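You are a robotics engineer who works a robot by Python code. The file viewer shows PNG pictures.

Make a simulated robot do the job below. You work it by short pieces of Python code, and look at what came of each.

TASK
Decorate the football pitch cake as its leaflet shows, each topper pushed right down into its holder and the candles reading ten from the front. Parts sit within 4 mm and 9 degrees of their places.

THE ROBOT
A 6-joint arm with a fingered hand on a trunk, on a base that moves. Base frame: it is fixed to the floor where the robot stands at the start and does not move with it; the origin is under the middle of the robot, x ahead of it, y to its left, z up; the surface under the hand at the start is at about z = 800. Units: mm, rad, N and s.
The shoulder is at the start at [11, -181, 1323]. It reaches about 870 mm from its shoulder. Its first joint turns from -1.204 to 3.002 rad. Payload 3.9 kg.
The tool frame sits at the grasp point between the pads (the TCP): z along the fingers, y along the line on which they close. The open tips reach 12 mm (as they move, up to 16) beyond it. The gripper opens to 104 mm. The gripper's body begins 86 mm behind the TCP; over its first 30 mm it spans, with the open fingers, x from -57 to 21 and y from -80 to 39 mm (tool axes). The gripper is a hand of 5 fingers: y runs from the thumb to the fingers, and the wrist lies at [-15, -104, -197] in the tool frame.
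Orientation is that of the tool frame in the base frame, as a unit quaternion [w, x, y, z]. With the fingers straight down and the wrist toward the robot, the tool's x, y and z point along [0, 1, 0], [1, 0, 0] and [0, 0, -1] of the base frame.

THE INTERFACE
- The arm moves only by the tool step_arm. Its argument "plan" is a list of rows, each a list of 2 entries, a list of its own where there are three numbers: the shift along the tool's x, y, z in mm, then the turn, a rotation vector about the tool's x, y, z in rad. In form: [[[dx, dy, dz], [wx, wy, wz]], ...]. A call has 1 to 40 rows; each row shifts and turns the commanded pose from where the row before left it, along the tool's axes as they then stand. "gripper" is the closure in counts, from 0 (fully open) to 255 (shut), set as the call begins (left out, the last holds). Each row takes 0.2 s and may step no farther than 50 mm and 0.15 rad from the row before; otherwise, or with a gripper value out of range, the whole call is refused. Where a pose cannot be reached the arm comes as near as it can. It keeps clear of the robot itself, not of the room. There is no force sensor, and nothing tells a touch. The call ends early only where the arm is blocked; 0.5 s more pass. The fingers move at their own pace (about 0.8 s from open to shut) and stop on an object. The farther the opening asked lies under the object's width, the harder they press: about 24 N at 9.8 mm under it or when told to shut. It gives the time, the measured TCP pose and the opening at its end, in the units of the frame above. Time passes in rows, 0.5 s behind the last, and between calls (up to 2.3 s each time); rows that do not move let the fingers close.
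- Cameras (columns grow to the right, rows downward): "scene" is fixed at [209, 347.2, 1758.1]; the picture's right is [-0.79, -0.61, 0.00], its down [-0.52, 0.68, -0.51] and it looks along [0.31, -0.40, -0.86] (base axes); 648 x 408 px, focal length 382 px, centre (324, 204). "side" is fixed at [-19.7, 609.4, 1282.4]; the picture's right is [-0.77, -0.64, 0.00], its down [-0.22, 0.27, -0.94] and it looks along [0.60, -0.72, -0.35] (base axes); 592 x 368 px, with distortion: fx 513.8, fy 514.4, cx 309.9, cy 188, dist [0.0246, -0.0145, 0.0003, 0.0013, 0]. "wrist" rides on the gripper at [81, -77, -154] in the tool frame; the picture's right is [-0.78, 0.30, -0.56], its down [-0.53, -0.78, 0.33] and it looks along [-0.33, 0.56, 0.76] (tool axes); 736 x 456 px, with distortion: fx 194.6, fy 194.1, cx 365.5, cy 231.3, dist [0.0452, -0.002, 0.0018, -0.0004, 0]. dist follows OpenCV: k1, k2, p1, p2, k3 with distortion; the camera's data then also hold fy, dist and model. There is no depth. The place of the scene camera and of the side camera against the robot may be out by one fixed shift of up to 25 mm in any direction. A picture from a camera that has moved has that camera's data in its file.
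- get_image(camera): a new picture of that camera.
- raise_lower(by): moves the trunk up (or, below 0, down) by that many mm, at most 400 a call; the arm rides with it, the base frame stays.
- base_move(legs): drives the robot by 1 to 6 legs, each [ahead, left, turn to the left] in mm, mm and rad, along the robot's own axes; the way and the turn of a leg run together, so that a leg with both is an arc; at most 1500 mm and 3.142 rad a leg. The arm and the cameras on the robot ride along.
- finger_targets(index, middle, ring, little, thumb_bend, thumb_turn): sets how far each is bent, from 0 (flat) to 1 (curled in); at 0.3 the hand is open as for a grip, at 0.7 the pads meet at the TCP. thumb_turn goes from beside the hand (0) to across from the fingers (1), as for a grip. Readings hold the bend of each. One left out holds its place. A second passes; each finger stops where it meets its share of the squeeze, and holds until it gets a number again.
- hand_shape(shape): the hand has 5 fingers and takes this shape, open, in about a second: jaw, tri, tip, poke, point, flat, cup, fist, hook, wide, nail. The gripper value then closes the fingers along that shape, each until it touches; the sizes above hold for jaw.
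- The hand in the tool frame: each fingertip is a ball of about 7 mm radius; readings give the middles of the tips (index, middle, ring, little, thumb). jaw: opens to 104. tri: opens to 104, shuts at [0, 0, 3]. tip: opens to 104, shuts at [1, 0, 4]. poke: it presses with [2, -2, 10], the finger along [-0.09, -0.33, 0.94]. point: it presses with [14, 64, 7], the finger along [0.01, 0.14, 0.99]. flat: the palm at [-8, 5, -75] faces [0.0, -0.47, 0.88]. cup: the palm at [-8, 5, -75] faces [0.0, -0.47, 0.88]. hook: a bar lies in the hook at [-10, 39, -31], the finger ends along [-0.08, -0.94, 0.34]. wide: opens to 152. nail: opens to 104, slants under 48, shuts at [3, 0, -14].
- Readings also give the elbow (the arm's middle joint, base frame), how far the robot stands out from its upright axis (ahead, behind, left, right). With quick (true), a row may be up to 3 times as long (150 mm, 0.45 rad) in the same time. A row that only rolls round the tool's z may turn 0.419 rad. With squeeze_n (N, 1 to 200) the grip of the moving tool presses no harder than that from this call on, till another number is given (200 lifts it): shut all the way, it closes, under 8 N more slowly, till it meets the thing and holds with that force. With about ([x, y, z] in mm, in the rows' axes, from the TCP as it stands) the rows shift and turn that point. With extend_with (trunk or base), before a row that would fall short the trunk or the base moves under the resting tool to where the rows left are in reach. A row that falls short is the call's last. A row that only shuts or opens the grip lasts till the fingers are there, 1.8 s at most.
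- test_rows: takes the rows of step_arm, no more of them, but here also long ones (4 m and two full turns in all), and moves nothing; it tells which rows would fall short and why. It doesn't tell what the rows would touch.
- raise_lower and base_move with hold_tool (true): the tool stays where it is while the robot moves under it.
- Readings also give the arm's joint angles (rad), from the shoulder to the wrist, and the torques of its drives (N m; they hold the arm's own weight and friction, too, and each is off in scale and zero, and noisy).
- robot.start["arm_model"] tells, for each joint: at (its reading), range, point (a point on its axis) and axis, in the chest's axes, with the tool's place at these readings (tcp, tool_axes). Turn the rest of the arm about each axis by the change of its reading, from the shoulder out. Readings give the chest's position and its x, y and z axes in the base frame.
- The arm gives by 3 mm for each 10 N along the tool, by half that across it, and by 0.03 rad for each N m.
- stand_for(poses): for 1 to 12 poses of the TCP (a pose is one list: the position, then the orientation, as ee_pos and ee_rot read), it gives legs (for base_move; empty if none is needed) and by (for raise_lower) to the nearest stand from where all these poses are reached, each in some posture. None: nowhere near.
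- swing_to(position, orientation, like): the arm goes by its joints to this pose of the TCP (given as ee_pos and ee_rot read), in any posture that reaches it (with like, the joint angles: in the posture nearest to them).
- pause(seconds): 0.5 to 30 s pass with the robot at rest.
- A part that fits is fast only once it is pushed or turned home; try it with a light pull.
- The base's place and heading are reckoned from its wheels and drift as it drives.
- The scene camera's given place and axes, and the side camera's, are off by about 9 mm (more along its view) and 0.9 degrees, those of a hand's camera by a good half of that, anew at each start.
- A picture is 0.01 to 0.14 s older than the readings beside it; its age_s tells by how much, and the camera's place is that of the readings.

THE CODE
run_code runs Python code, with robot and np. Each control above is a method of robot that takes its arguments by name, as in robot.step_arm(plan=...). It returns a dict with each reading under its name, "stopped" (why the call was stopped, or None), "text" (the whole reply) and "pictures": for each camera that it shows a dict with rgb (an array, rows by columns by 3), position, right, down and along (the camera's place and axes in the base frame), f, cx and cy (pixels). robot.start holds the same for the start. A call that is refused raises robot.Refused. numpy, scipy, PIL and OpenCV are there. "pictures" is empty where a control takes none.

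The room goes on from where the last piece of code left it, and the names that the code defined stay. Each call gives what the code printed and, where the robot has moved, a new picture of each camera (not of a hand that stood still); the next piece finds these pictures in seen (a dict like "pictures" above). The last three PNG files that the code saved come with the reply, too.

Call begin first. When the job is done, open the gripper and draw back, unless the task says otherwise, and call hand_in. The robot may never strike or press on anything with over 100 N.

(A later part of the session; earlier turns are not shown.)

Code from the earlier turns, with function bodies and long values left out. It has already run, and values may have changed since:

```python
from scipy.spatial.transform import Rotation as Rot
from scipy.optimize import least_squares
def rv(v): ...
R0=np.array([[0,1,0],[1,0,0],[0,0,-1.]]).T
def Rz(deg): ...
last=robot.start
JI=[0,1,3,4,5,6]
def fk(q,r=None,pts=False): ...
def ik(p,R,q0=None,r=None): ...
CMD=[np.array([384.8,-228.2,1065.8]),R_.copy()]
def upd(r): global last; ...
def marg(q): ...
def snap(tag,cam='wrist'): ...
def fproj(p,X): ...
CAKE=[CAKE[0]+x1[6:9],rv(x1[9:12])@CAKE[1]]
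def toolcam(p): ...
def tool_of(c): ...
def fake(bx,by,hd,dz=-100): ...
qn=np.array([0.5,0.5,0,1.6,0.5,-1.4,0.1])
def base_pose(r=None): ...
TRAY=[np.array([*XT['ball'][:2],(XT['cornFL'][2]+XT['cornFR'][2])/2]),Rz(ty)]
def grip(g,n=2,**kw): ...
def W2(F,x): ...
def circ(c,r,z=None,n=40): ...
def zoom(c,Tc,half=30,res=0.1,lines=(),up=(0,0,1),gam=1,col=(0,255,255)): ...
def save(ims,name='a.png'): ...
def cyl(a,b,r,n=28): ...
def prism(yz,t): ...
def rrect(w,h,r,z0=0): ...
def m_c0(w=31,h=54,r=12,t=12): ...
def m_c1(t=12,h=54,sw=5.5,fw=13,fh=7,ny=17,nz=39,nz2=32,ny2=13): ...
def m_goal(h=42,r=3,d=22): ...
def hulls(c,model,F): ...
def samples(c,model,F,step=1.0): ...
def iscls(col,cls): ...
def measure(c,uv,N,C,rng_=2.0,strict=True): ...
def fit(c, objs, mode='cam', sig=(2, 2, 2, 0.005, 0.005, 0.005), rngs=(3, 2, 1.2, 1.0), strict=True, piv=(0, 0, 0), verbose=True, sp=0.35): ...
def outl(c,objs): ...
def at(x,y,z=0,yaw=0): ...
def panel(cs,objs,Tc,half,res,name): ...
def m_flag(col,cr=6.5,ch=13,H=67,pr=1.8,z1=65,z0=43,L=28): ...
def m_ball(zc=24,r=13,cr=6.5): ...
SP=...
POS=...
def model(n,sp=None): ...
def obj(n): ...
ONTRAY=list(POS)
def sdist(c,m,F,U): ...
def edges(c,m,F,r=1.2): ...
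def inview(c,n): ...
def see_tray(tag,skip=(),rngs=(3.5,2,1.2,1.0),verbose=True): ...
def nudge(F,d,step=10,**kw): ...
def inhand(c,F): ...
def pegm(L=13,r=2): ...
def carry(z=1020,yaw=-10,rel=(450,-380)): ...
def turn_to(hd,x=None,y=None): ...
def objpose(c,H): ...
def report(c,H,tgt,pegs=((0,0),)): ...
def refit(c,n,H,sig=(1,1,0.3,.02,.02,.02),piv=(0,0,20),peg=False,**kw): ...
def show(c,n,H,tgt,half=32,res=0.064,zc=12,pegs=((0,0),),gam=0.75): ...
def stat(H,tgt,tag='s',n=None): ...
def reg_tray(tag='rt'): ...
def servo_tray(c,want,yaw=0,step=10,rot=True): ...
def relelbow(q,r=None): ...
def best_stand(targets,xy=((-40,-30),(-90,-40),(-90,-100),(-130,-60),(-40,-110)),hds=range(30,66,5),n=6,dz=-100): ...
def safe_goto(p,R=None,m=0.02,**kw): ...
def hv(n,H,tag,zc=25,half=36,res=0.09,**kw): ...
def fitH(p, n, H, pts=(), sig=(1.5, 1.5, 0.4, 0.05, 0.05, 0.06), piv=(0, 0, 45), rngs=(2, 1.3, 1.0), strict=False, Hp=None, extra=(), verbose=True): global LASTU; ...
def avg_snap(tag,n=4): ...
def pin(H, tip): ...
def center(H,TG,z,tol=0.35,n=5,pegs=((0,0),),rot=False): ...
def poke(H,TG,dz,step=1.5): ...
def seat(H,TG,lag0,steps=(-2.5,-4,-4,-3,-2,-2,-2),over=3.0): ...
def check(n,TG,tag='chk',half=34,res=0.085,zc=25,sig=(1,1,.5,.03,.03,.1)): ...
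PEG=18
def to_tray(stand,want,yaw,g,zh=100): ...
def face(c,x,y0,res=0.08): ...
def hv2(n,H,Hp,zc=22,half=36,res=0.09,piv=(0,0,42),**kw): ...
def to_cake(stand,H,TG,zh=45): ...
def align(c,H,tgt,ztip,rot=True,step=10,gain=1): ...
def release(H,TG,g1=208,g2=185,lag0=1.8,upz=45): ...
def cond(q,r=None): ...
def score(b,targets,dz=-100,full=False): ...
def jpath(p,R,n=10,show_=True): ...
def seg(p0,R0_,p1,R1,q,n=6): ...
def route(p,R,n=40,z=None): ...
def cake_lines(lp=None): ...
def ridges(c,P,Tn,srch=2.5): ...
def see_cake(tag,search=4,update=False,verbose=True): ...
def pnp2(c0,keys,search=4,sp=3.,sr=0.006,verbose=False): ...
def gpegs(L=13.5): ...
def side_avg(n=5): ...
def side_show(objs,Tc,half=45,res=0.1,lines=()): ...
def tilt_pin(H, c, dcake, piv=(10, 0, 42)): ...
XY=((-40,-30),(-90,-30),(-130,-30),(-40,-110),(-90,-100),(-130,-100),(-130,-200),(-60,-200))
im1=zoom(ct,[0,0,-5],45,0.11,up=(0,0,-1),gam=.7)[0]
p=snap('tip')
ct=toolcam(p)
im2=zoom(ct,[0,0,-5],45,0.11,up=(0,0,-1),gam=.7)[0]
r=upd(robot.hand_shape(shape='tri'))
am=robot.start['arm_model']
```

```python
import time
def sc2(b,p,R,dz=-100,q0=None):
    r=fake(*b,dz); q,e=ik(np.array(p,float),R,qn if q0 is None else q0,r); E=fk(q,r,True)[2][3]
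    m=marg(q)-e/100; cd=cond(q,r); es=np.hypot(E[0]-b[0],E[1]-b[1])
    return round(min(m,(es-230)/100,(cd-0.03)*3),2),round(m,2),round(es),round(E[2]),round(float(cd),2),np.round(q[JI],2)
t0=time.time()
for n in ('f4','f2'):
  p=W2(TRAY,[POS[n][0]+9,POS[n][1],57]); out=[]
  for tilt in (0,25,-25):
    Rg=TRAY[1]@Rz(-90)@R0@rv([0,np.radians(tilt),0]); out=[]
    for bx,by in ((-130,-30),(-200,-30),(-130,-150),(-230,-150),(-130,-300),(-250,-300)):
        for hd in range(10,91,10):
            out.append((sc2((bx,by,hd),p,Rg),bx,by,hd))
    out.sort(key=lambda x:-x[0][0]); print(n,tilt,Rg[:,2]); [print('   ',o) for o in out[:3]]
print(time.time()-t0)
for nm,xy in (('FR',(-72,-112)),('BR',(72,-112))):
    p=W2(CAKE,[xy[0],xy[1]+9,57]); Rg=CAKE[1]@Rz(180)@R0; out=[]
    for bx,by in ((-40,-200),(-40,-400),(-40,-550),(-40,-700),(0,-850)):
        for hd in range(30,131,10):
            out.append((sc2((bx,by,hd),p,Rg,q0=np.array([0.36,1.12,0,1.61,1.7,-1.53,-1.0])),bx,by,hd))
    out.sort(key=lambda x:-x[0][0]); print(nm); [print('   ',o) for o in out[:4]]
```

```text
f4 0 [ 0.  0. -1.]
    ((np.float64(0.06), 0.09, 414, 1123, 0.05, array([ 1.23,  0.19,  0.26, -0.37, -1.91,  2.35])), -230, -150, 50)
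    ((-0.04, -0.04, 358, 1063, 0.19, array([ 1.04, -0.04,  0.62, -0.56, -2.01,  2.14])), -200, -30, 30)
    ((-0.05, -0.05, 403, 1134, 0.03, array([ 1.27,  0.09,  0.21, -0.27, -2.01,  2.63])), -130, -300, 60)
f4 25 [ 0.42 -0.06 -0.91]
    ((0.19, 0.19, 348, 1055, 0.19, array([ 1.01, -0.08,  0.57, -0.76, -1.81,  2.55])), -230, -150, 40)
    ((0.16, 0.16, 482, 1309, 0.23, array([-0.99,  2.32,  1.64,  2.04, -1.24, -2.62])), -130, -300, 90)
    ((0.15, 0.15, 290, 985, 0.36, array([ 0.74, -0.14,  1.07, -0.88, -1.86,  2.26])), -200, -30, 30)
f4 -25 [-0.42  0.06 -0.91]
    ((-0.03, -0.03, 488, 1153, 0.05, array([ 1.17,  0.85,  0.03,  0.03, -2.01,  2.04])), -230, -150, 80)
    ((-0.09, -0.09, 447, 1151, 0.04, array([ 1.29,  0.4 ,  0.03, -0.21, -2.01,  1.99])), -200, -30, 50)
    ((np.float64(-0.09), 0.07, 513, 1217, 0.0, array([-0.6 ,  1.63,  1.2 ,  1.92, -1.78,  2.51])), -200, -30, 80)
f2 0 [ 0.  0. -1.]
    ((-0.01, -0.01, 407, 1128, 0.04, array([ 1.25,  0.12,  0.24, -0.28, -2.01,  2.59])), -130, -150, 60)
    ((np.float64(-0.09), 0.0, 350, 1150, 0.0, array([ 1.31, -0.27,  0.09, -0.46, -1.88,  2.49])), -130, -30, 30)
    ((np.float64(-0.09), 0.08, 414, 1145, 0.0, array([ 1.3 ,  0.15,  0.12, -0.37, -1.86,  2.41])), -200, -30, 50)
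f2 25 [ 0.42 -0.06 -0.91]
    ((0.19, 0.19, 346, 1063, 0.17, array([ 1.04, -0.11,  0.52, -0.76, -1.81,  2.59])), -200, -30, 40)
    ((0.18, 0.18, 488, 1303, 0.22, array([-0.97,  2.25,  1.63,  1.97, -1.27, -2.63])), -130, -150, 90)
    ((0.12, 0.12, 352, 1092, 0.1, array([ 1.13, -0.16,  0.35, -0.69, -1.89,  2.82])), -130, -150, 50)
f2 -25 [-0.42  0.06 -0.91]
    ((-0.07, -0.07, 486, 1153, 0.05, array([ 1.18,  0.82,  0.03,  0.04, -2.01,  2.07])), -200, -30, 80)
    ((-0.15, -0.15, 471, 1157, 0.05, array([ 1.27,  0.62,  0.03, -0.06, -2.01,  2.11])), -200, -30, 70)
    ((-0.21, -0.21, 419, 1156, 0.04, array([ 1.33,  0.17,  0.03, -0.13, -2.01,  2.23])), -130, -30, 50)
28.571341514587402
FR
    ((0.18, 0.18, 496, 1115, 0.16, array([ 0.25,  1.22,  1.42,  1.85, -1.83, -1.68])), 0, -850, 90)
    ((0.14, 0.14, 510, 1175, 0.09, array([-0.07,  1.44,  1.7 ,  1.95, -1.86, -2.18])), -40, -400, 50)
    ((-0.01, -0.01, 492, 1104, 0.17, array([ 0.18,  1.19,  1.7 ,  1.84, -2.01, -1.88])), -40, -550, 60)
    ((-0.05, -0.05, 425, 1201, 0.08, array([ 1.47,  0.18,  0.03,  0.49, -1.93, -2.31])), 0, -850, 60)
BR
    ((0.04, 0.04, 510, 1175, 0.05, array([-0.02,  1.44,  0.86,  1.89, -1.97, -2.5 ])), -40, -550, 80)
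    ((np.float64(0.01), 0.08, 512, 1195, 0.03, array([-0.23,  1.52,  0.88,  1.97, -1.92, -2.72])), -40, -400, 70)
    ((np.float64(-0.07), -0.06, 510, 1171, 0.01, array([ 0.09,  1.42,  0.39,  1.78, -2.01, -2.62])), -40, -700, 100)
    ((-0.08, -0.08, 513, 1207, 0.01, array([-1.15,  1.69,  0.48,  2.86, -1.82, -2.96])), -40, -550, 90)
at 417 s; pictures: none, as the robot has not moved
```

```python
for n in ('f4','f2'):
  p=W2(TRAY,[POS[n][0]+9,POS[n][1],57])
  for yaw,tilt in ((-70,0),(-55,0),(-40,0),(-70,15),(-55,15)):
    Rg=TRAY[1]@Rz(yaw)@R0@rv([0,np.radians(tilt),0]); out=[]
    for bx,by in ((-130,-30),(-200,-40),(-130,-130),(-200,-130)):
        for hd in range(20,61,8):
            a=sc2((bx,by,hd),p,Rg); 
            if a[0]>0: b=sc2((bx,by,hd),p+[0,0,55],Rg); out.append((min(a[0],b[0]),a,bx,by,hd))
    out.sort(key=lambda x:-x[0]); print(n,yaw,tilt); [print('   ',o) for o in out[:2]]
for nm,xy in (('BL',(72,112)),('FL',(-72,112)),('BR',(72,-112)),('FR',(-72,-112))):
    p=W2(CAKE,[xy[0],xy[1]-9*np.sign(xy[1]),57]); Rg=CAKE[1]@R0
    print(nm,p,'leaf',seg(p+[0,0,100],Rg,p,Rg,qn)[2],best_stand([(p,Rg),(p+[0,0,110],Rg)],xy=((-40,-40),(-130,-40),(-40,-150),(-130,-150)),hds=range(-30,31,10),n=3))
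```

```text
f4 -70 0
    (np.float64(0.1), (np.float64(0.1), 0.17, 350, 1122, 0.06, array([ 1.22, -0.23,  0.24, -0.65, -1.74,  2.07])), -200, -130, 28)
    (0.09, (0.15, 0.15, 322, 1063, 0.2, array([ 1.02, -0.25,  0.62, -0.76, -1.8 ,  1.83])), -200, -40, 20)
f4 -55 0
    (0.15, (0.16, 0.16, 320, 1058, 0.22, array([ 1.  , -0.25,  0.65, -0.78, -1.74,  1.71])), -200, -130, 28)
    (0.13, (0.14, 0.14, 298, 1029, 0.29, array([ 0.89, -0.27,  0.86, -0.83, -1.72,  1.53])), -200, -40, 20)
f4 -40 0
    (0.2, (0.28, 0.28, 288, 981, 0.4, array([ 0.72, -0.12,  1.21, -0.74, -1.7 ,  1.23])), -200, -40, 28)
    (0.17, (0.27, 0.27, 306, 998, 0.36, array([ 0.8 , -0.11,  1.07, -0.74, -1.74,  1.38])), -200, -130, 36)
f4 -70 15
    (0.13, (0.23, 0.23, 284, 984, 0.38, array([ 0.73, -0.16,  1.14, -0.83, -1.78,  1.84])), -200, -40, 28)
    (0.11, (0.12, 0.12, 299, 1034, 0.26, array([ 0.91, -0.28,  0.78, -0.87, -1.73,  2.05])), -200, -130, 28)
f4 -55 15
    (0.24, (0.25, 0.25, 266, 964, 0.44, array([ 0.64, -0.15,  1.31, -0.79, -1.66,  1.58])), -200, -40, 28)
    (0.2, (0.26, 0.26, 284, 980, 0.39, array([ 0.71, -0.14,  1.17, -0.8 , -1.71,  1.73])), -200, -130, 36)
f2 -70 0
    (0.04, (0.17, 0.17, 381, 1098, 0.11, array([ 1.16,  0.01,  0.39, -0.55, -1.83,  2.07])), -200, -40, 44)
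    (0.0, (0.06, 0.06, 315, 1081, 0.16, array([ 1.07, -0.34,  0.51, -0.73, -1.89,  2.05])), -130, -30, 28)
f2 -55 0
    (0.19, (0.26, 0.26, 356, 1095, 0.12, array([ 1.14, -0.14,  0.41, -0.68, -1.69,  1.84])), -200, -40, 36)
    (0.08, (0.19, 0.19, 357, 1047, 0.23, array([ 0.98, -0.  ,  0.73, -0.63, -1.82,  1.76])), -200, -40, 44)
f2 -40 0
    (0.25, (0.26, 0.26, 332, 1046, 0.24, array([ 0.97, -0.15,  0.73, -0.73, -1.65,  1.52])), -200, -40, 36)
    (0.2, (0.31, 0.31, 370, 1058, 0.2, array([ 1.02,  0.04,  0.64, -0.62, -1.7 ,  1.66])), -200, -130, 52)
f2 -70 15
    (0.18, (0.23, 0.23, 334, 1059, 0.2, array([ 1.02, -0.17,  0.6 , -0.77, -1.72,  2.17])), -200, -40, 36)
    (0.13, (0.26, 0.26, 375, 1081, 0.14, array([ 1.1 ,  0.01,  0.46, -0.64, -1.75,  2.31])), -200, -130, 52)
f2 -55 15
    (0.27, (0.27, 0.27, 346, 1068, 0.18, array([ 1.05, -0.13,  0.54, -0.75, -1.6 ,  2.07])), -200, -130, 44)
    (0.22, (0.23, 0.23, 310, 1019, 0.3, array([ 0.87, -0.17,  0.88, -0.8 , -1.64,  1.86])), -200, -40, 36)
BL [ 631.65 -286.56  913.91] leaf 94.28850608444122 [((0.53, 0.53, 450, 1084, 0.232), -130, -40, 30), ((0.52, 0.52, 424, 1105, 0.266), -130, -40, 20), ((0.5, 0.5, 391, 1080, 0.31), -130, -150, 20)]
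FL [ 488.32 -300.49  913.91] leaf 162.4618389583051 [((0.39, 0.45, 437, 1262, 0.161), -130, -40, 20), ((0.29, 0.29, 307, 1285, 0.422), -130, -40, -10), ((0.25, 0.25, 328, 1229, 0.437), -130, -40, 0)]
BR [ 651.57 -491.59  913.91] leaf 262.09420397642725 [((0.52, 0.52, 397, 1053, 0.256), -40, -150, 0), ((0.51, 0.51, 449, 1031, 0.23), -40, -150, 20), ((0.45, 0.45, 415, 1025, 0.303), -40, -150, 10)]
FR [ 508.25 -505.52  913.91] leaf 336.90492409314027 [((0.51, 0.51, 454, 1279, 0.224), -130, -40, 10), ((0.49, 0.49, 431, 1273, 0.229), -130, -40, 0), ((0.44, 0.44, 365, 1252, 0.311), -130, -150, -10)]
at 417 s; pictures: none, as the robot has not moved
```

```python
def go(p,R,cmin=0.06,n=30):
    p=np.array(p,float); a=seg(CMD[0],CMD[1],p,R,np.array(last['joint angles']),n=10); print('direct',np.round(a[:3],2))
    if a[0]<0.06 or a[1]<cmin or a[2]<45:
        pm,Rm=route(p,R,n=n); safe_goto(pm,Rm,step=25,ang=0.1)
    return safe_goto(p,R,step=25,ang=0.1)
def go_carry(z=1030,yaw=-10,rel=(450,-380)):
    b=base_pose(); Rb=Rz(np.degrees(b[2])); return go(Rb@[*rel,0]+[b[0],b[1],z],Rb@Rz(yaw)@R0)
go_carry()
n='f1'; want=[POS[n][0]+9,POS[n][1],57.2]; Rg=TRAY[1]@Rz(90)@R0
print(best_stand([(W2(TRAY,want),Rg),(W2(TRAY,[*want[:2],190]),Rg)],xy=((-130,-50),(-130,-100),(-130,-160),(-90,-120)),hds=range(40,76,5),n=6))
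```

```text
direct [  0.07   0.09 241.32]
at [ 409.7 -421.  1031. ] err [ 1.05 -0.71  1.  ] rot [-0.01 -0.16 -0.09] open 25.1 q [ 0.33  0.95  2.24  0.78 -1.69  0.67] 
[((0.45, 0.6, 449, 1025, 0.179), -130, -160, 75), ((0.43, 0.55, 433, 1004, 0.172), -90, -120, 70), ((0.41, 0.41, 419, 993, 0.249), -130, -100, 65), ((0.4, 0.4, 419, 997, 0.269), -130, -160, 70), ((0.4, 0.4, 416, 997, 0.243), -130, -50, 60), ((0.37, 0.37, 352, 1187, 0.28), -130, -160, 45)]
at 421 s; pictures: scene, wrist, side
```

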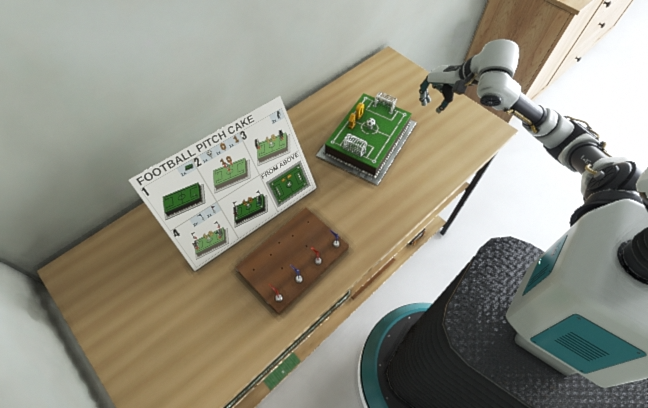

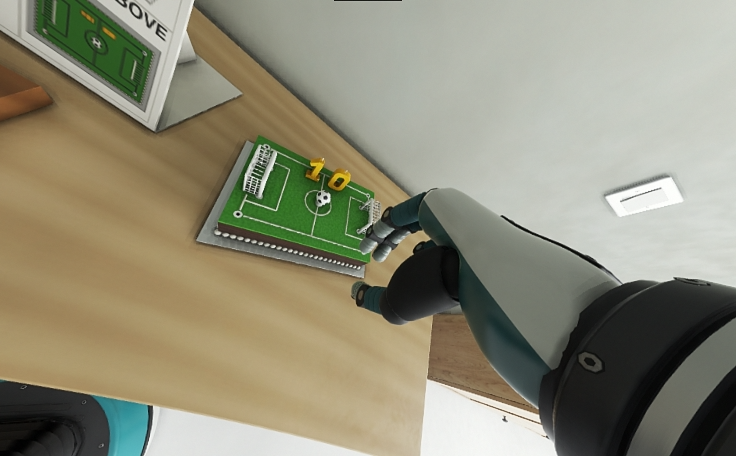

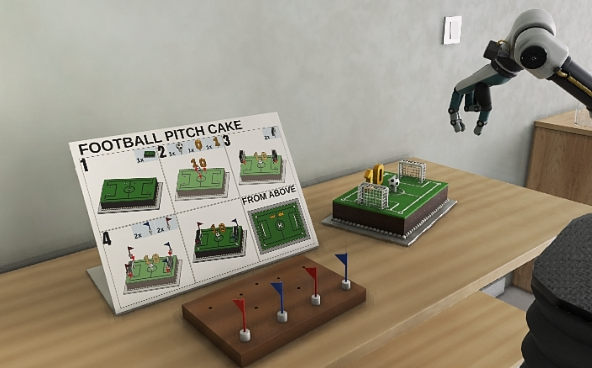

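```python
r=turn_to(65,-130,-100); print(r['stopped'])
go(W2(TRAY,[*want[:2],170]),Rg); safe_goto(W2(TRAY,[*want[:2],115]),step=20)
c=reg_tray(); c=see_tray('t')
```

```text
base [-131.6 -105.9] 65.77555488101851 tcp [ 400.9  153.2 1031. ] cmd diff [1.32 4.64 1.  ] [-0.22  0.07 -0.22]
None
direct [  0.32   0.11 236.34]
at [468.6 201.3 995.7] err [ 0.05 -0.26 -0.11] rot [-0.23  0.02  0.15] open 25.1 q [ 0.56  0.81  1.77  0.97 -1.57 -0.09] 
at [467.7 201.3 940.5] err [-0.85 -0.26 -0.31] rot [-0.24 -0.1   0.03] open 25.1 q [ 0.45  0.77  1.73  0.92 -1.45 -0.14] 
fit n 282 mad 0.14 d [0.71 0.02 0.27] [ 0.16 -0.32  0.05] bias 0.08
tray [557.8   82.55 825.63] -8.21481295573479 shift [-0.84 -0.74 -0.19]
fit n 286 mad 0.14 d [-0.17 -0.24 -0.1 ] [ 0.03 -0.22  0.13] bias 0.09
tool in tray [-105.12  105.25  115.68] yaw 90.24 z axis [ -0.06  -0.26 -57.3 ]
at 428 s; pictures: scene, wrist, side, r.png
```

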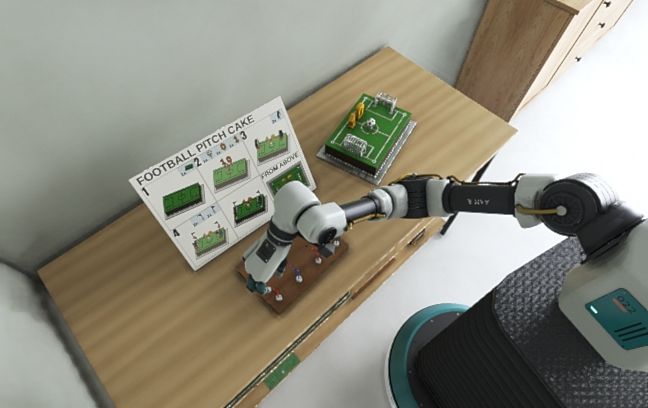

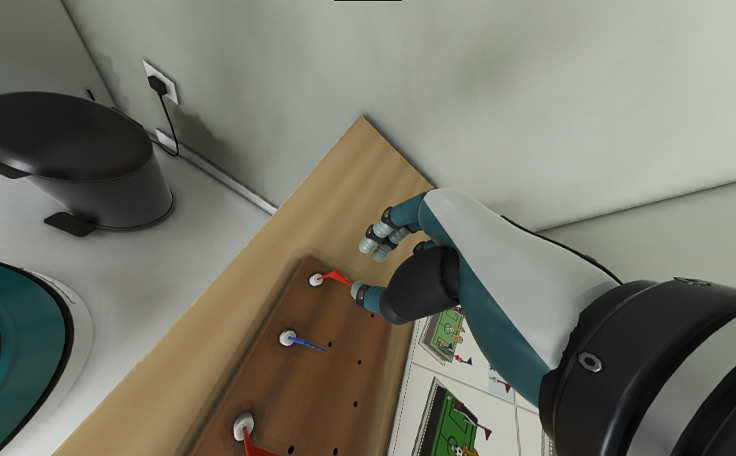

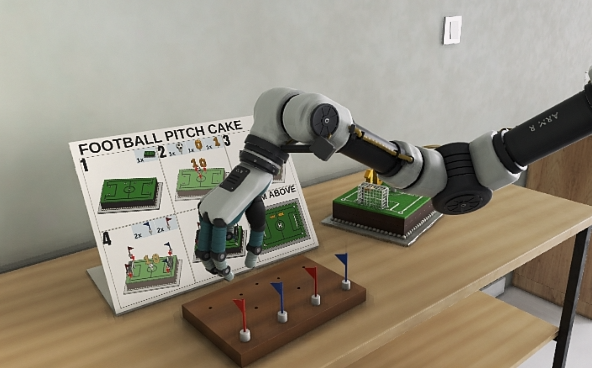

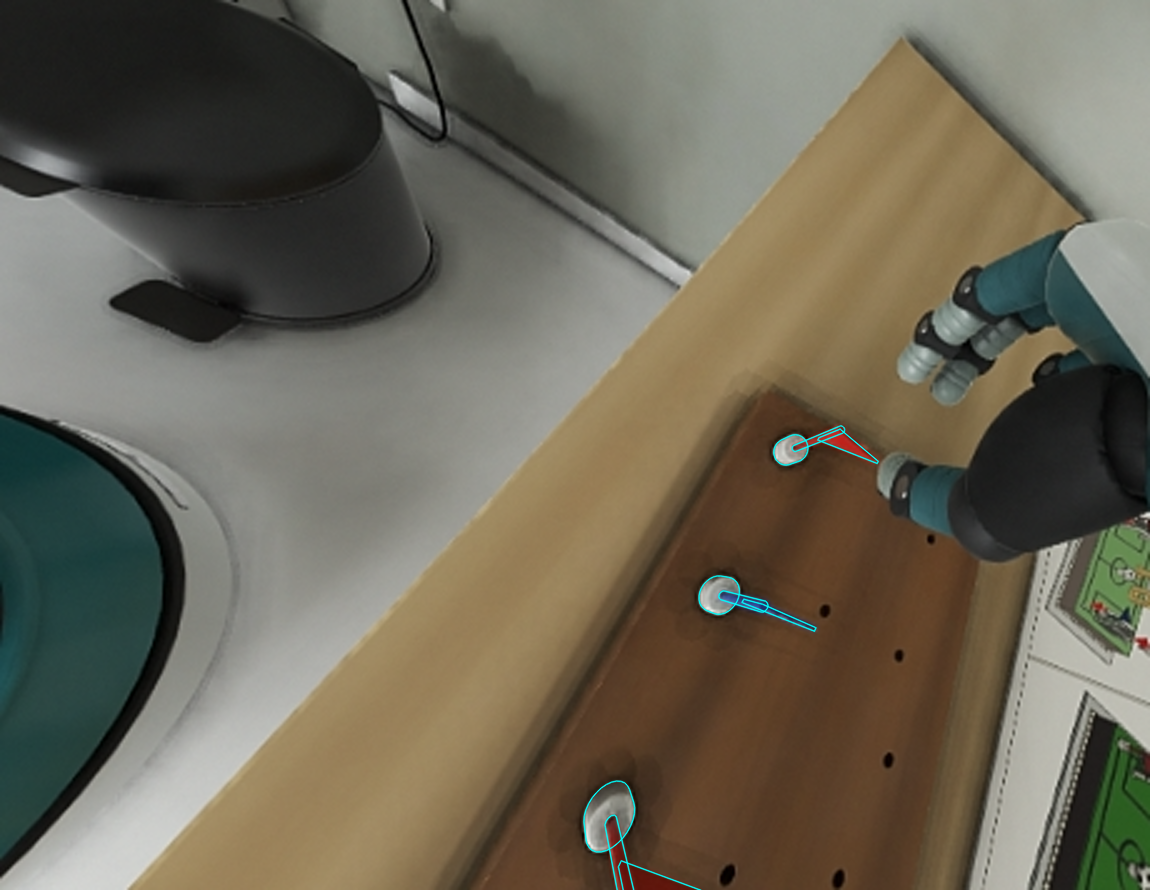

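```python
servo_tray(c,[*want[:2],82],90); c=see_tray('t')
servo_tray(c,[*want[:2],66],90,step=6); c=see_tray('t')
servo_tray(c,want,90,step=4,rot=False); c=see_tray('t')
def tipsl(c):
    t,R=tool_of(c); return [circ(t+R@np.array(last['fingertips'][i]),7) for i in(0,1,4)]
save([zoom(c,W2(obj(n)[1],[5,0,35]),36,0.08,outl(c,[obj(n)])+tipsl(c),gam=.8)[0],zoom(c,W2(obj(n)[1],[5,0,35]),36,0.08,gam=.8)[0]],'s.png')
```

```text
fit n 233 mad 0.12 d [-0.71 -1.6   0.33] [ 0.    0.12 -0.05] bias 0.11
tool in tray [-106.7   103.84   82.38] yaw 89.67 z axis [  0.37   0.09 -57.3 ]
fit n 265 mad 0.11 d [-0.58 -1.46  1.69] [-0.04 -0.01 -0.06] bias 0.10
tool in tray [-106.03  104.5    66.29] yaw 90.14 z axis [ -0.11   0.43 -57.3 ]
fit n 269 mad 0.14 d [ 0.14 -1.24 -1.04] [-0.02  0.03  0.06] bias 0.07
tool in tray [-105.23  104.84   57.08] yaw 90.09 z axis [ -0.1    0.43 -57.3 ]
at 432 s; pictures: scene, wrist, side, s.png
```

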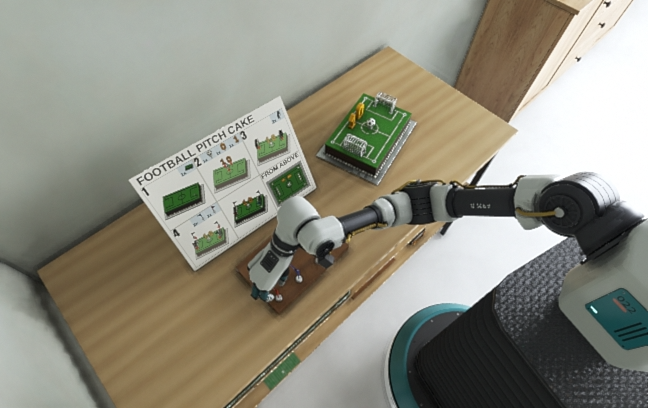

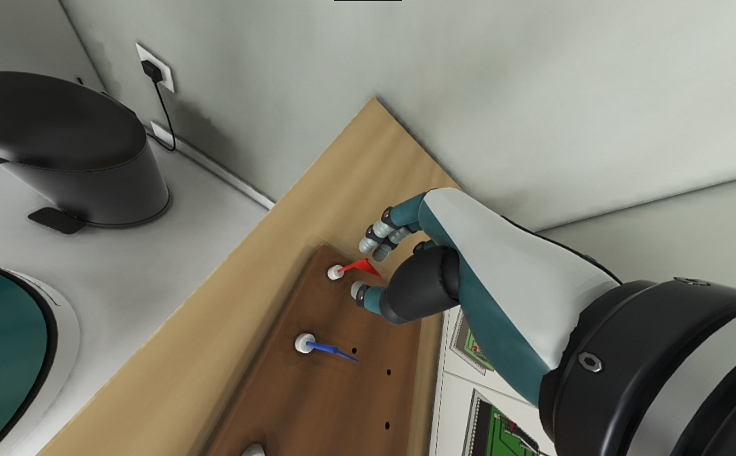

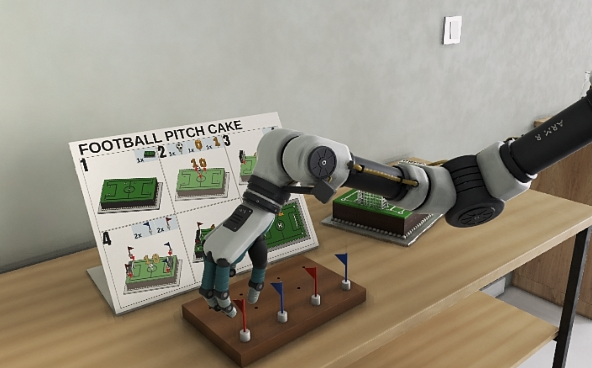

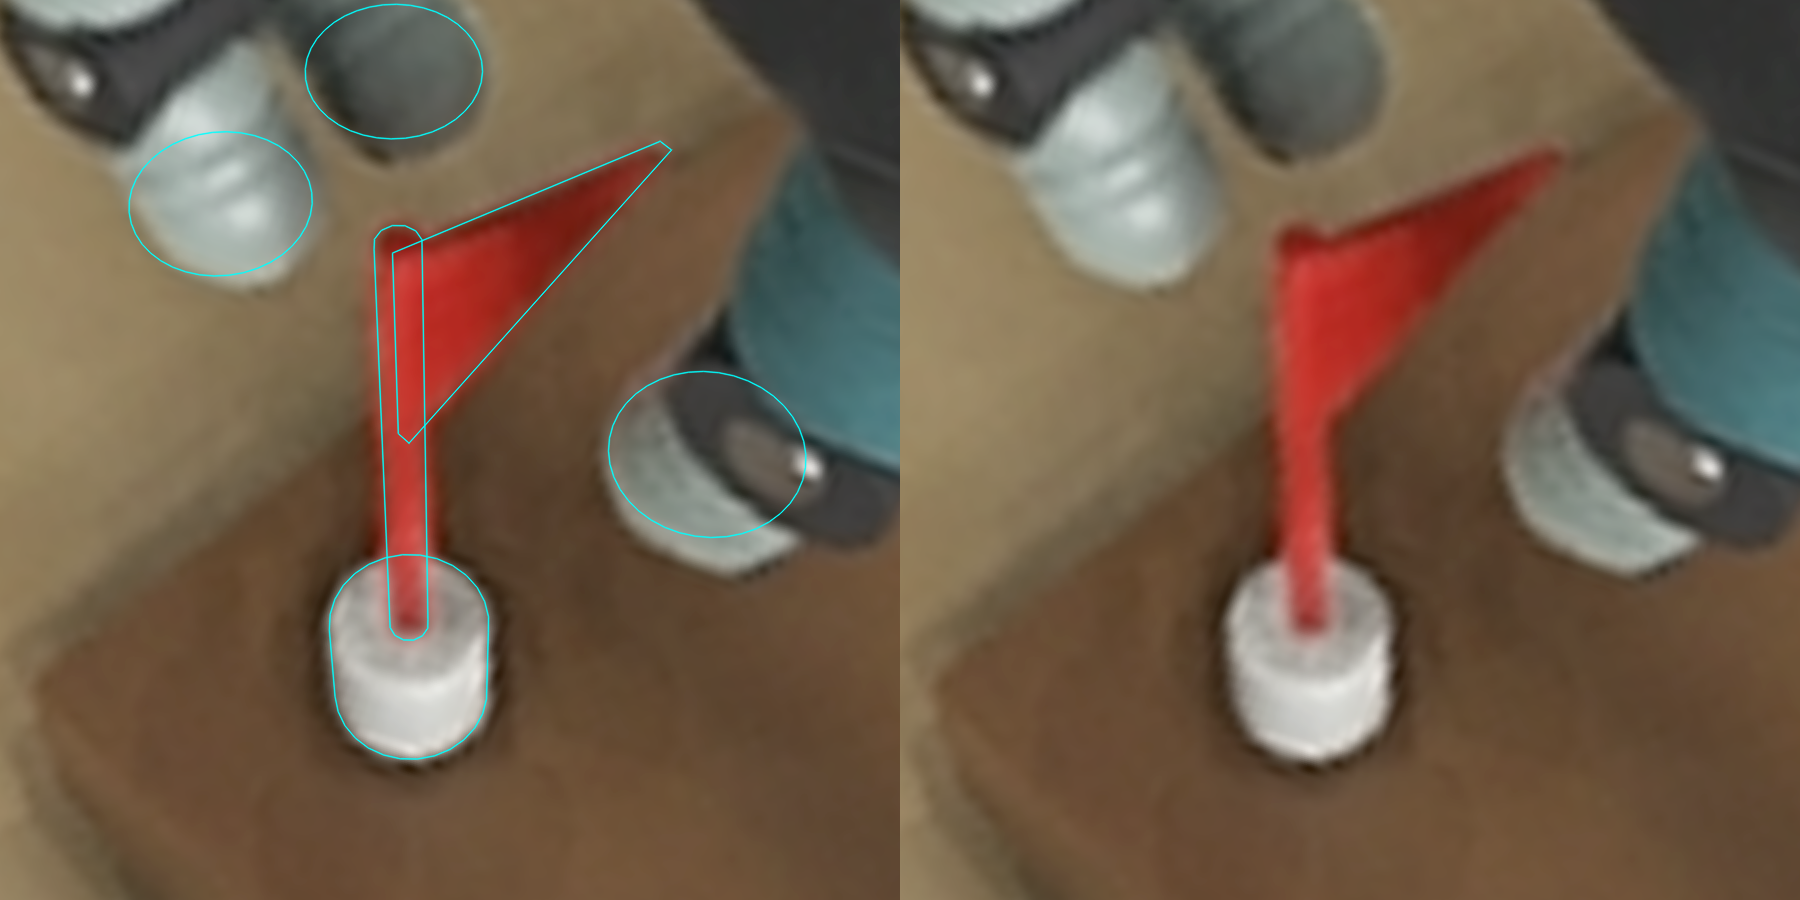

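```python
ims=[]
def fz(c,F,n,half=36,res=0.12,o=True): return zoom(c,W2(F,[5,0,35]),half,res,outl(c,[(model(n),F)]) if o else [],gam=.8)[0]
for g in (212,230,242):
    grip(g,n=2,squeeze_n=6)
c=see_tray('t',skip=(n,),verbose=False); ims.append(fz(c,obj(n)[1],n))
grip(250,n=3); c=see_tray('t',skip=(n,),verbose=False); ims.append(fz(c,obj(n)[1],n))
save(ims,'s.png')
```

```text
open 16.9 tips [[9.7, 16.0, 4.0], [-9.5, 16.0, 3.9], [-24.8, -7.3, -55.8], [-35.9, -8.8, -62.2], [0.4, -17.6, 3.3]] bend [0.63, 0.63, 0.96, 0.96, 0.63, 1.0]
open 9.6 tips [[8.6, 12.6, 3.7], [-8.5, 11.9, 3.5], [-25.3, -6.8, -55.2], [-35.9, -8.8, -62.2], [0.0, -12.6, 3.5]] bend [0.66, 0.66, 0.95, 0.96, 0.66, 1.0]
open 7.8 tips [[8.3, 8.1, 2.9], [-8.8, 9.3, 3.1], [-24.9, -7.4, -59.3], [-36.8, -7.1, -66.6], [0.0, -5.3, 1.0]] bend [0.7, 0.7, 0.98, 0.99, 0.67, 1.0]
tool in tray [-105.67  104.88   58.83] yaw 89.93 z axis [ -0.08   0.45 -57.3 ]
open 4.3 tips [[9.0, 6.1, 4.5], [-8.8, 9.3, 3.1], [-24.5, -5.0, -64.8], [-36.7, -4.9, -70.4], [-0.2, -5.4, 2.6]] bend [0.7, 0.7, 1.0, 1.0, 0.69, 1.0]
tool in tray [-105.53  104.91   58.57] yaw 89.88 z axis [ -0.03   0.41 -57.3 ]
at 437 s; pictures: scene, wrist, side, s.png
```

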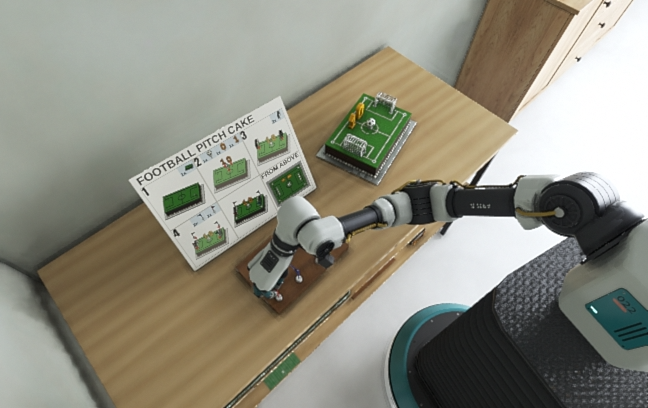

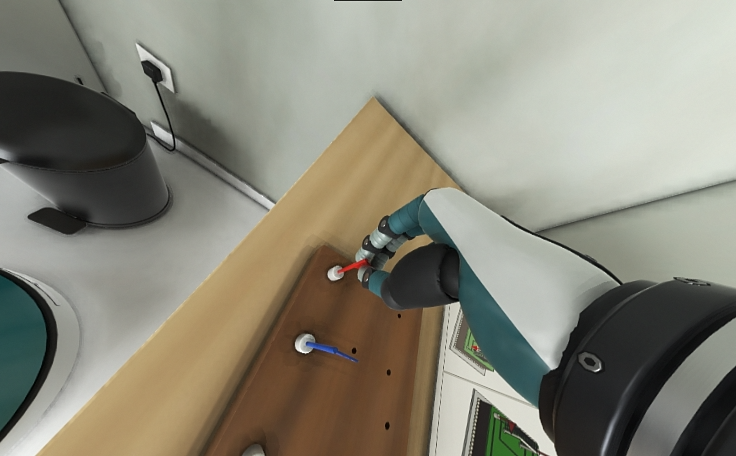

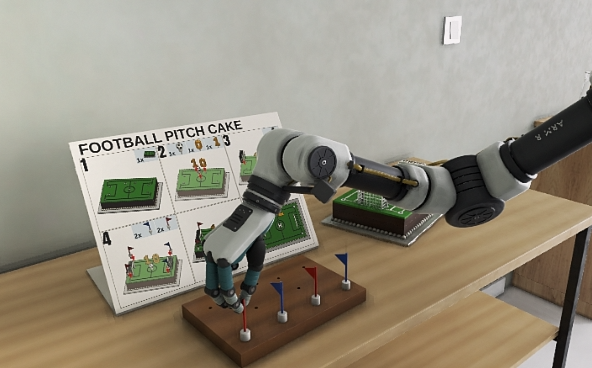

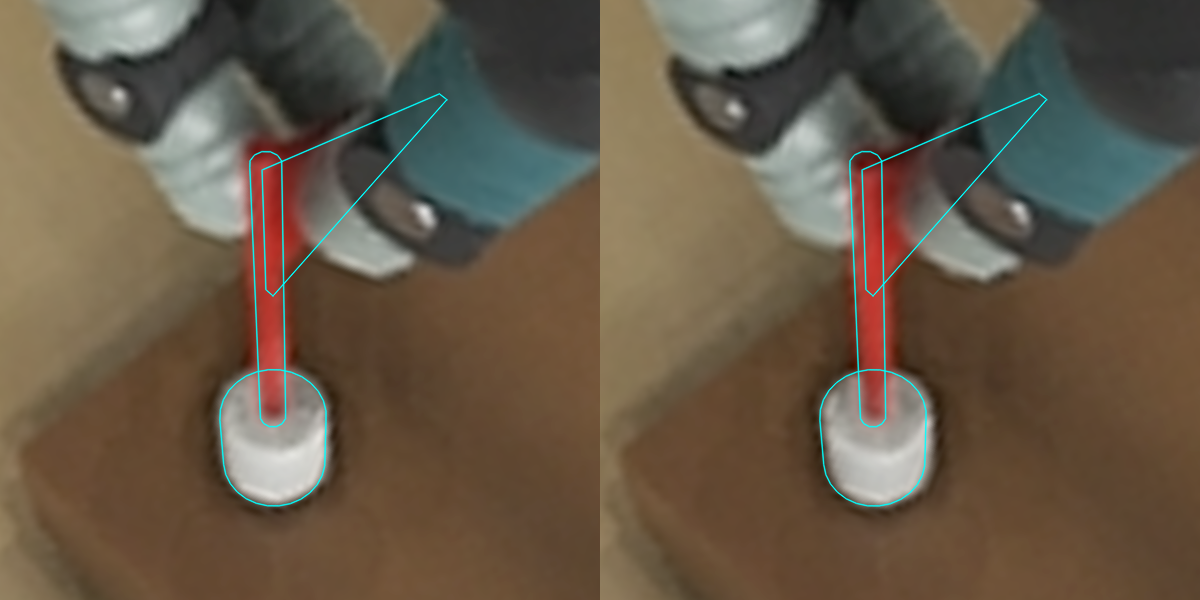

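```python
grip(255,n=3,squeeze_n=6)
c=see_tray('t',verbose=False); H0=inhand(c,obj(n)[1]); print(H0[0],np.degrees(Rot.from_matrix(H0[1]@Rz(90)@R0).as_rotvec()))
def tz(H,n,o=True,extra=(),res=0.12):
    ct=toolcam(snap('hv')); return zoom(ct,W2(H,[3,0,28]),36,res,outl(ct,[(model(n)+list(extra),H)]) if o else [],up=(0,0,-1),gam=.75)[0]
ims=[tz(H0,n)]
nudge(TRAY,[0,0,8],step=2.5,quiet=True); print(last['fingertips']); ims.append(tz(H0,n))
nudge(TRAY,[0,0,16],step=3,quiet=True); print(last['fingertips']); ims.append(tz(H0,n,extra=pegm(16)))
save(ims,'s.png')
```

```text
open 4.7 tips [[9.2, 7.6, 4.2], [-8.7, 7.8, 2.6], [-24.6, -3.6, -66.1], [-37.1, -5.3, -71.1], [-0.2, -5.9, 1.0]] bend [0.7, 0.7, 1.0, 1.0, 0.68, 1.0]
tool in tray [-106.2   104.88   59.01] yaw 90.29 z axis [ -0.13   0.5  -57.3 ]
[ 8.44 -0.86 59.02] [ 0.5  -0.13  0.18]
[[9.2, 7.6, 4.2], [-8.7, 7.8, 2.6], [-24.6, -3.6, -66.1], [-37.1, -5.3, -71.1], [-0.2, -5.9, 1.0]]
[[9.2, 7.6, 4.2], [-8.7, 7.8, 2.6], [-24.6, -3.6, -66.1], [-37.1, -5.3, -71.1], [-0.2, -5.9, 1.0]]
at 440 s; pictures: scene, wrist, side, s.png
```

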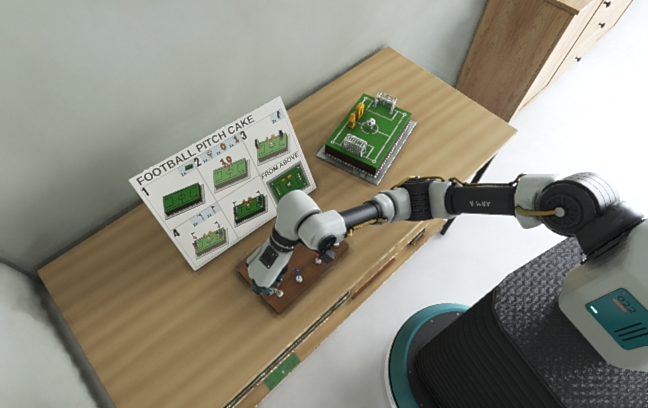

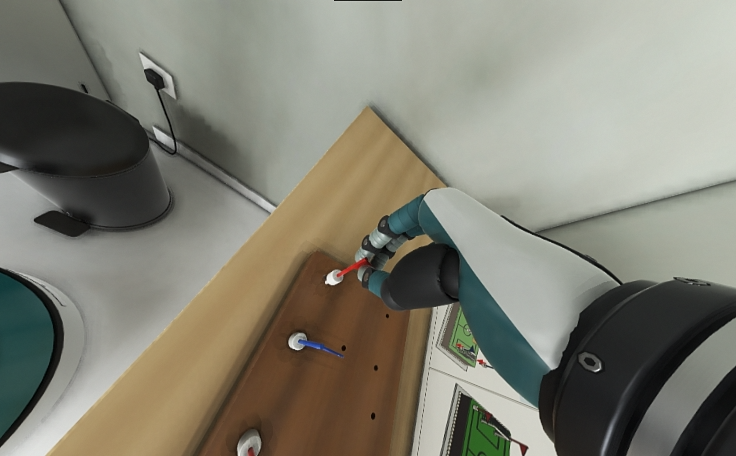

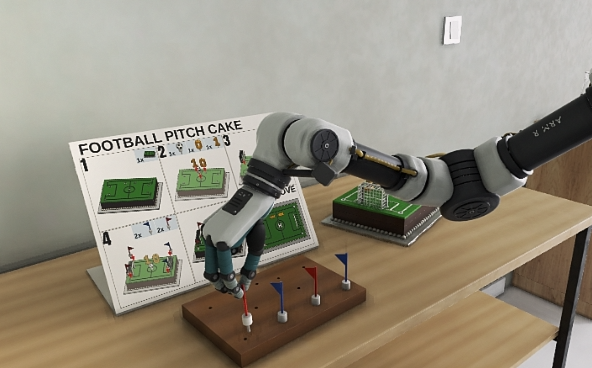

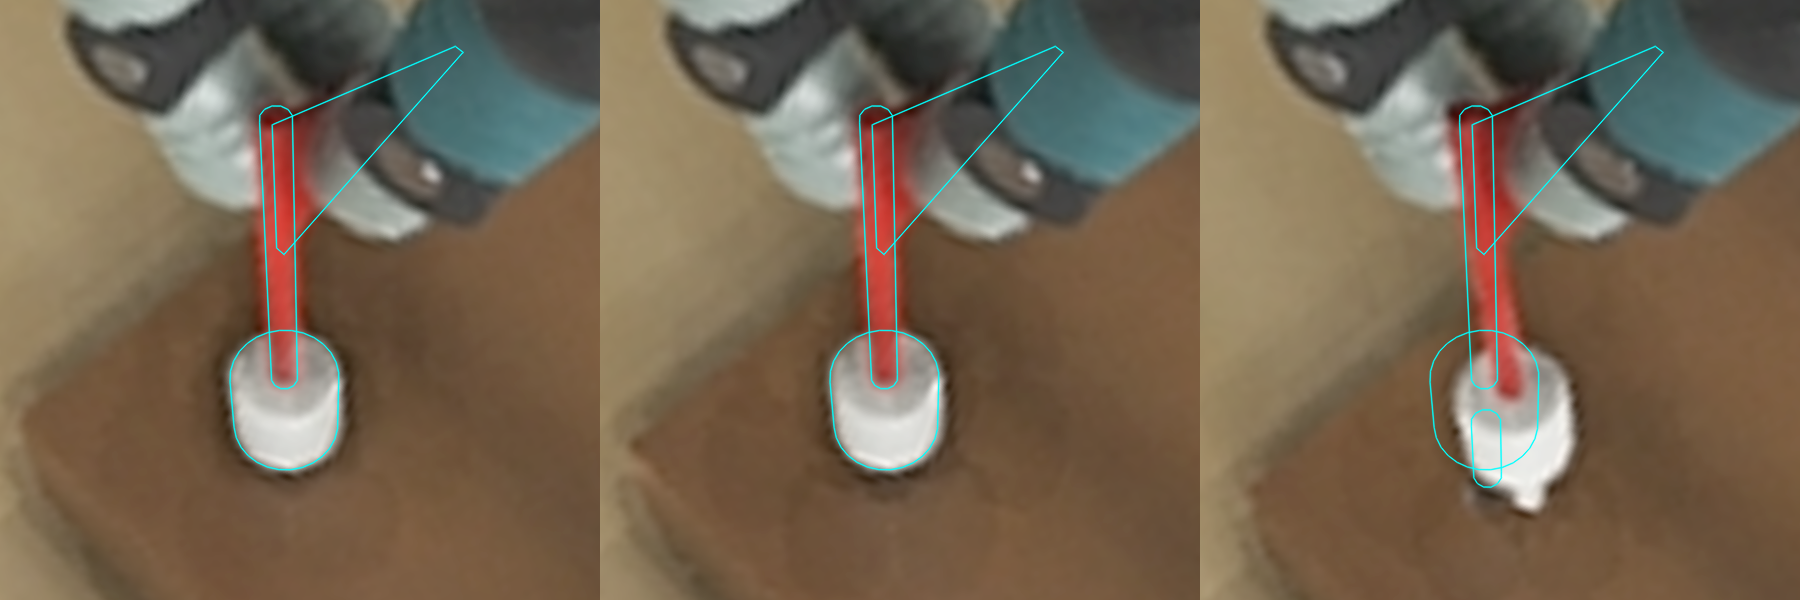

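```python
ONTRAY.remove(n)
nudge(TRAY,[0,0,15],step=5,quiet=True); ims=[tz(H0,n,extra=pegm(16))]
upd(robot.pause(seconds=3)); print(last['fingertips']); ims.append(tz(H0,n,extra=pegm(16))); ims.append(tz(H0,n,o=False))
save(ims,'s.png')
```

```text
[[8.4, 6.9, 3.5], [-8.4, 9.2, 4.3], [-24.6, -3.6, -66.1], [-37.1, -5.3, -71.1], [-0.2, -5.9, 1.0]]
at 444 s; pictures: scene, wrist, side, s.png
```

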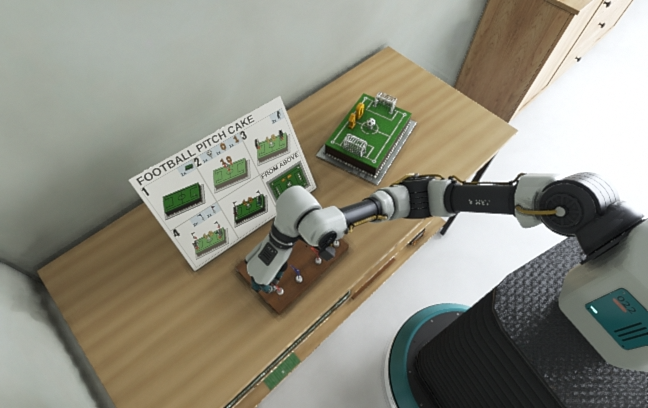

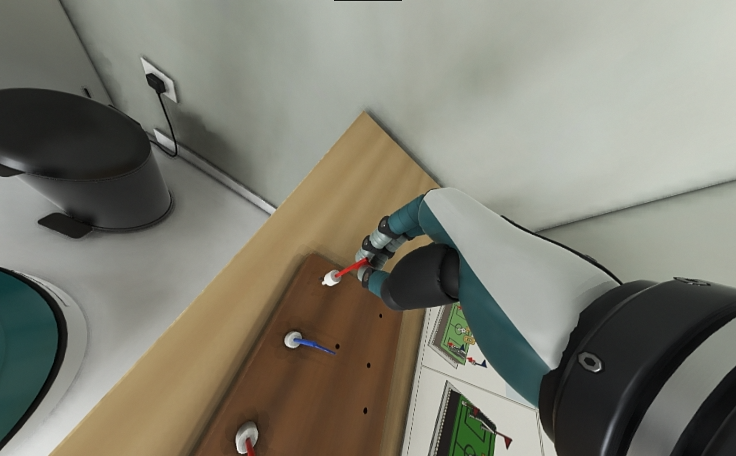

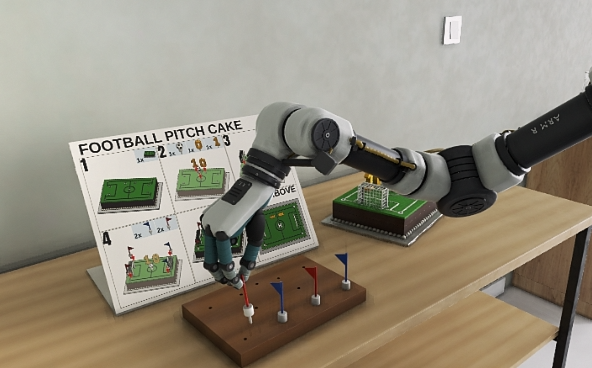

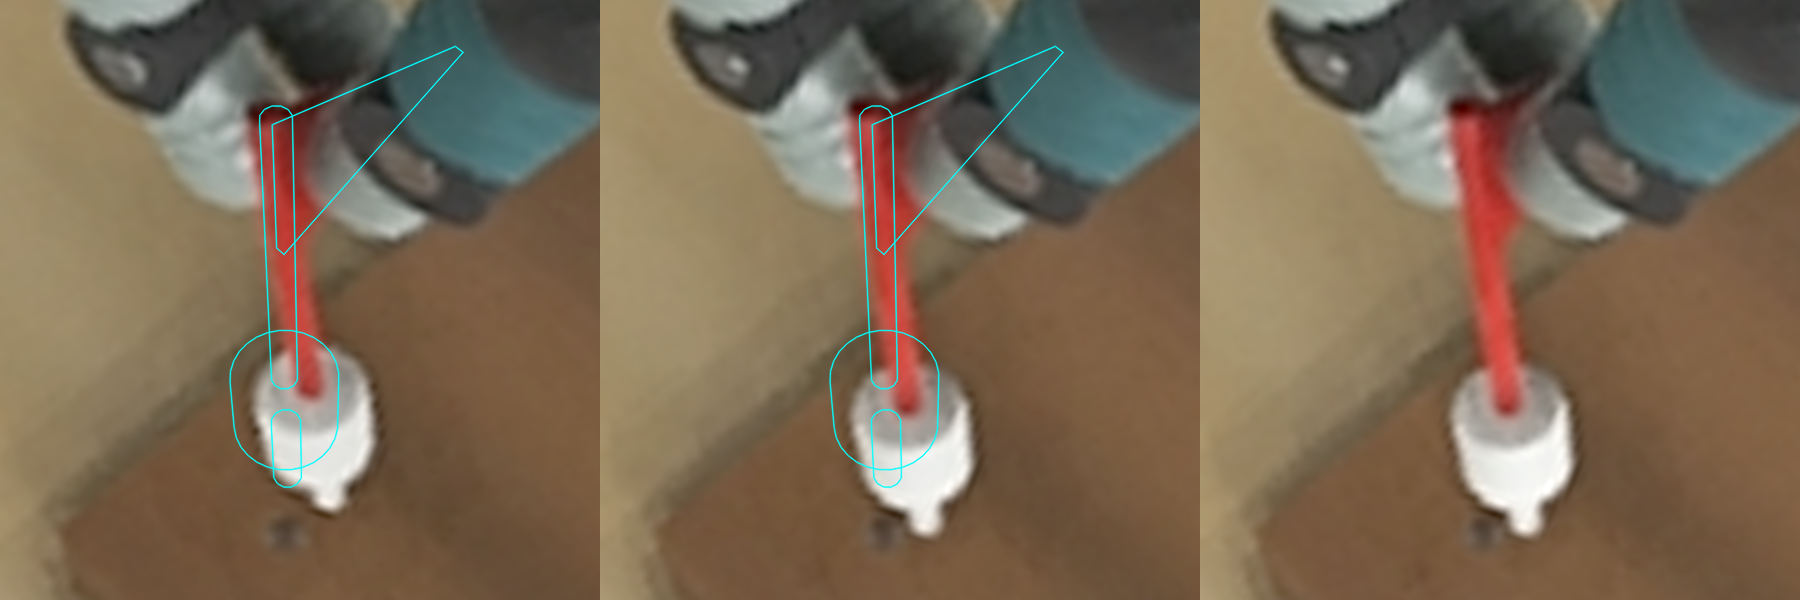

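```python
def fmodel(n,L=17):
    col='r' if n in('f1','f3') else 'b'; cr,ch,Hh,pr=SP['flag'][:4]
    return [(cyl([0,0,0],[0,0,ch],cr),'w'),(cyl([0,0,ch],[0,0,40],pr,12),col),(cyl([0,0,0],[0,0,-L],2,12),'w'),(cyl([0,0,36],[0,0,60],4,12),None)]
def flagfit(n,H,Hp,p=None,sig=(.6,.6,.7,.3,.3,.001),rngs=(4,2.5,1.5,1.0),verbose=True):
    p=p or snap('hv'); c=toolcam(p); m=fmodel(n); piv=np.array([0,0,55.]); sig=np.array(sig)
    def st(x): R=rv(x[3:6])@Hp[1]; return [W2(Hp,piv)+x[:3]-R@piv,R]
    x=np.r_[W2(H,piv)-W2(Hp,piv),Rot.from_matrix(H[1]@Hp[1].T).as_rotvec(),0]
    for r_ in rngs:
        F=st(x); P,N,C=samples(c,m,F,step=0.6); uv=fproj(c,P@F[1].T+F[0]); d=measure(c,uv,N,C,r_,False); k=np.isfinite(d); P,N,U=P[k],N[k],uv[k]+d[k,None]*N[k]; nq=7
        def f(x):
            F=st(x); return np.concatenate([(((fproj(c,P@F[1].T+F[0])-U)*N).sum(1)+x[6])/0.4,x[:6]/sig,x[6:]/0.1])
        def loss(z):
            rho=np.array([np.log1p(z),1/(1+z),-1/(1+z)**2]); rho[0,-nq:]=z[-nq:];rho[1,-nq:]=1;rho[2,-nq:]=0; return rho
        s=least_squares(f,x,loss=loss,x_scale=[1,1,1,.01,.01,.01,1]); x=s.x
    Hn=st(x)
    if verbose: print('flag n',len(U),'mad %.2f'%(0.4*np.median(abs(s.fun[:-nq]))),'d',x[:3],'rot',np.degrees(x[3:6]),'bias %.2f'%x[6],'tip',W2(Hn,[0,0,-PEG]),last['fingertips'][0],last['fingertips'][1],last['fingertips'][4])
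    return Hn
Hp=[H0[0]+[0,1.2,0],H0[1]]
def tilted(Hp,w,piv=(0,0,55)):
    R=rv(np.radians(w))@Hp[1]; return [W2(Hp,piv)-R@np.array(piv,float),R]
H=flagfit(n,tilted(Hp,[9,0,0]),Hp,rngs=(6,4,2.5,1.5,1)); ims=[tz(H,n,extra=pegm(17))]
for i in range(3):
    upd(robot.pause(seconds=2)); H=flagfit(n,H,Hp)
ims.append(tz(H,n,extra=pegm(17))); save(ims,'s.png')
```

```text
flag n 103 mad 0.11 d [ 0.2  -1.    0.44] rot [ 7.5  0.9 -0. ] bias 0.13 tip [  9.75 -10.34  76.75] [8.4, 6.9, 3.5] [-8.4, 9.2, 4.3] [-0.2, -5.9, 1.0]
flag n 95 mad 0.10 d [ 0.12 -1.01  0.53] rot [ 5.71 -0.14 -0.  ] bias 0.10 tip [ 8.33 -8.08 77.12] [8.4, 6.9, 3.5] [-9.8, 8.2, 4.2] [0.0, -6.0, 1.2]
flag n 97 mad 0.10 d [ 0.12 -0.95  0.52] rot [ 5.87 -0.18 -0.  ] bias 0.10 tip [ 8.3  -8.23 77.09] [8.4, 6.9, 3.5] [-9.8, 8.2, 4.2] [0.0, -6.0, 1.2]
flag n 96 mad 0.10 d [ 0.12 -0.95  0.53] rot [ 5.87 -0.18 -0.  ] bias 0.10 tip [ 8.3  -8.23 77.1 ] [8.4, 6.9, 3.5] [-9.8, 8.2, 4.2] [0.0, -6.0, 1.2]
at 450 s; pictures: scene, wrist, side, s.png
```

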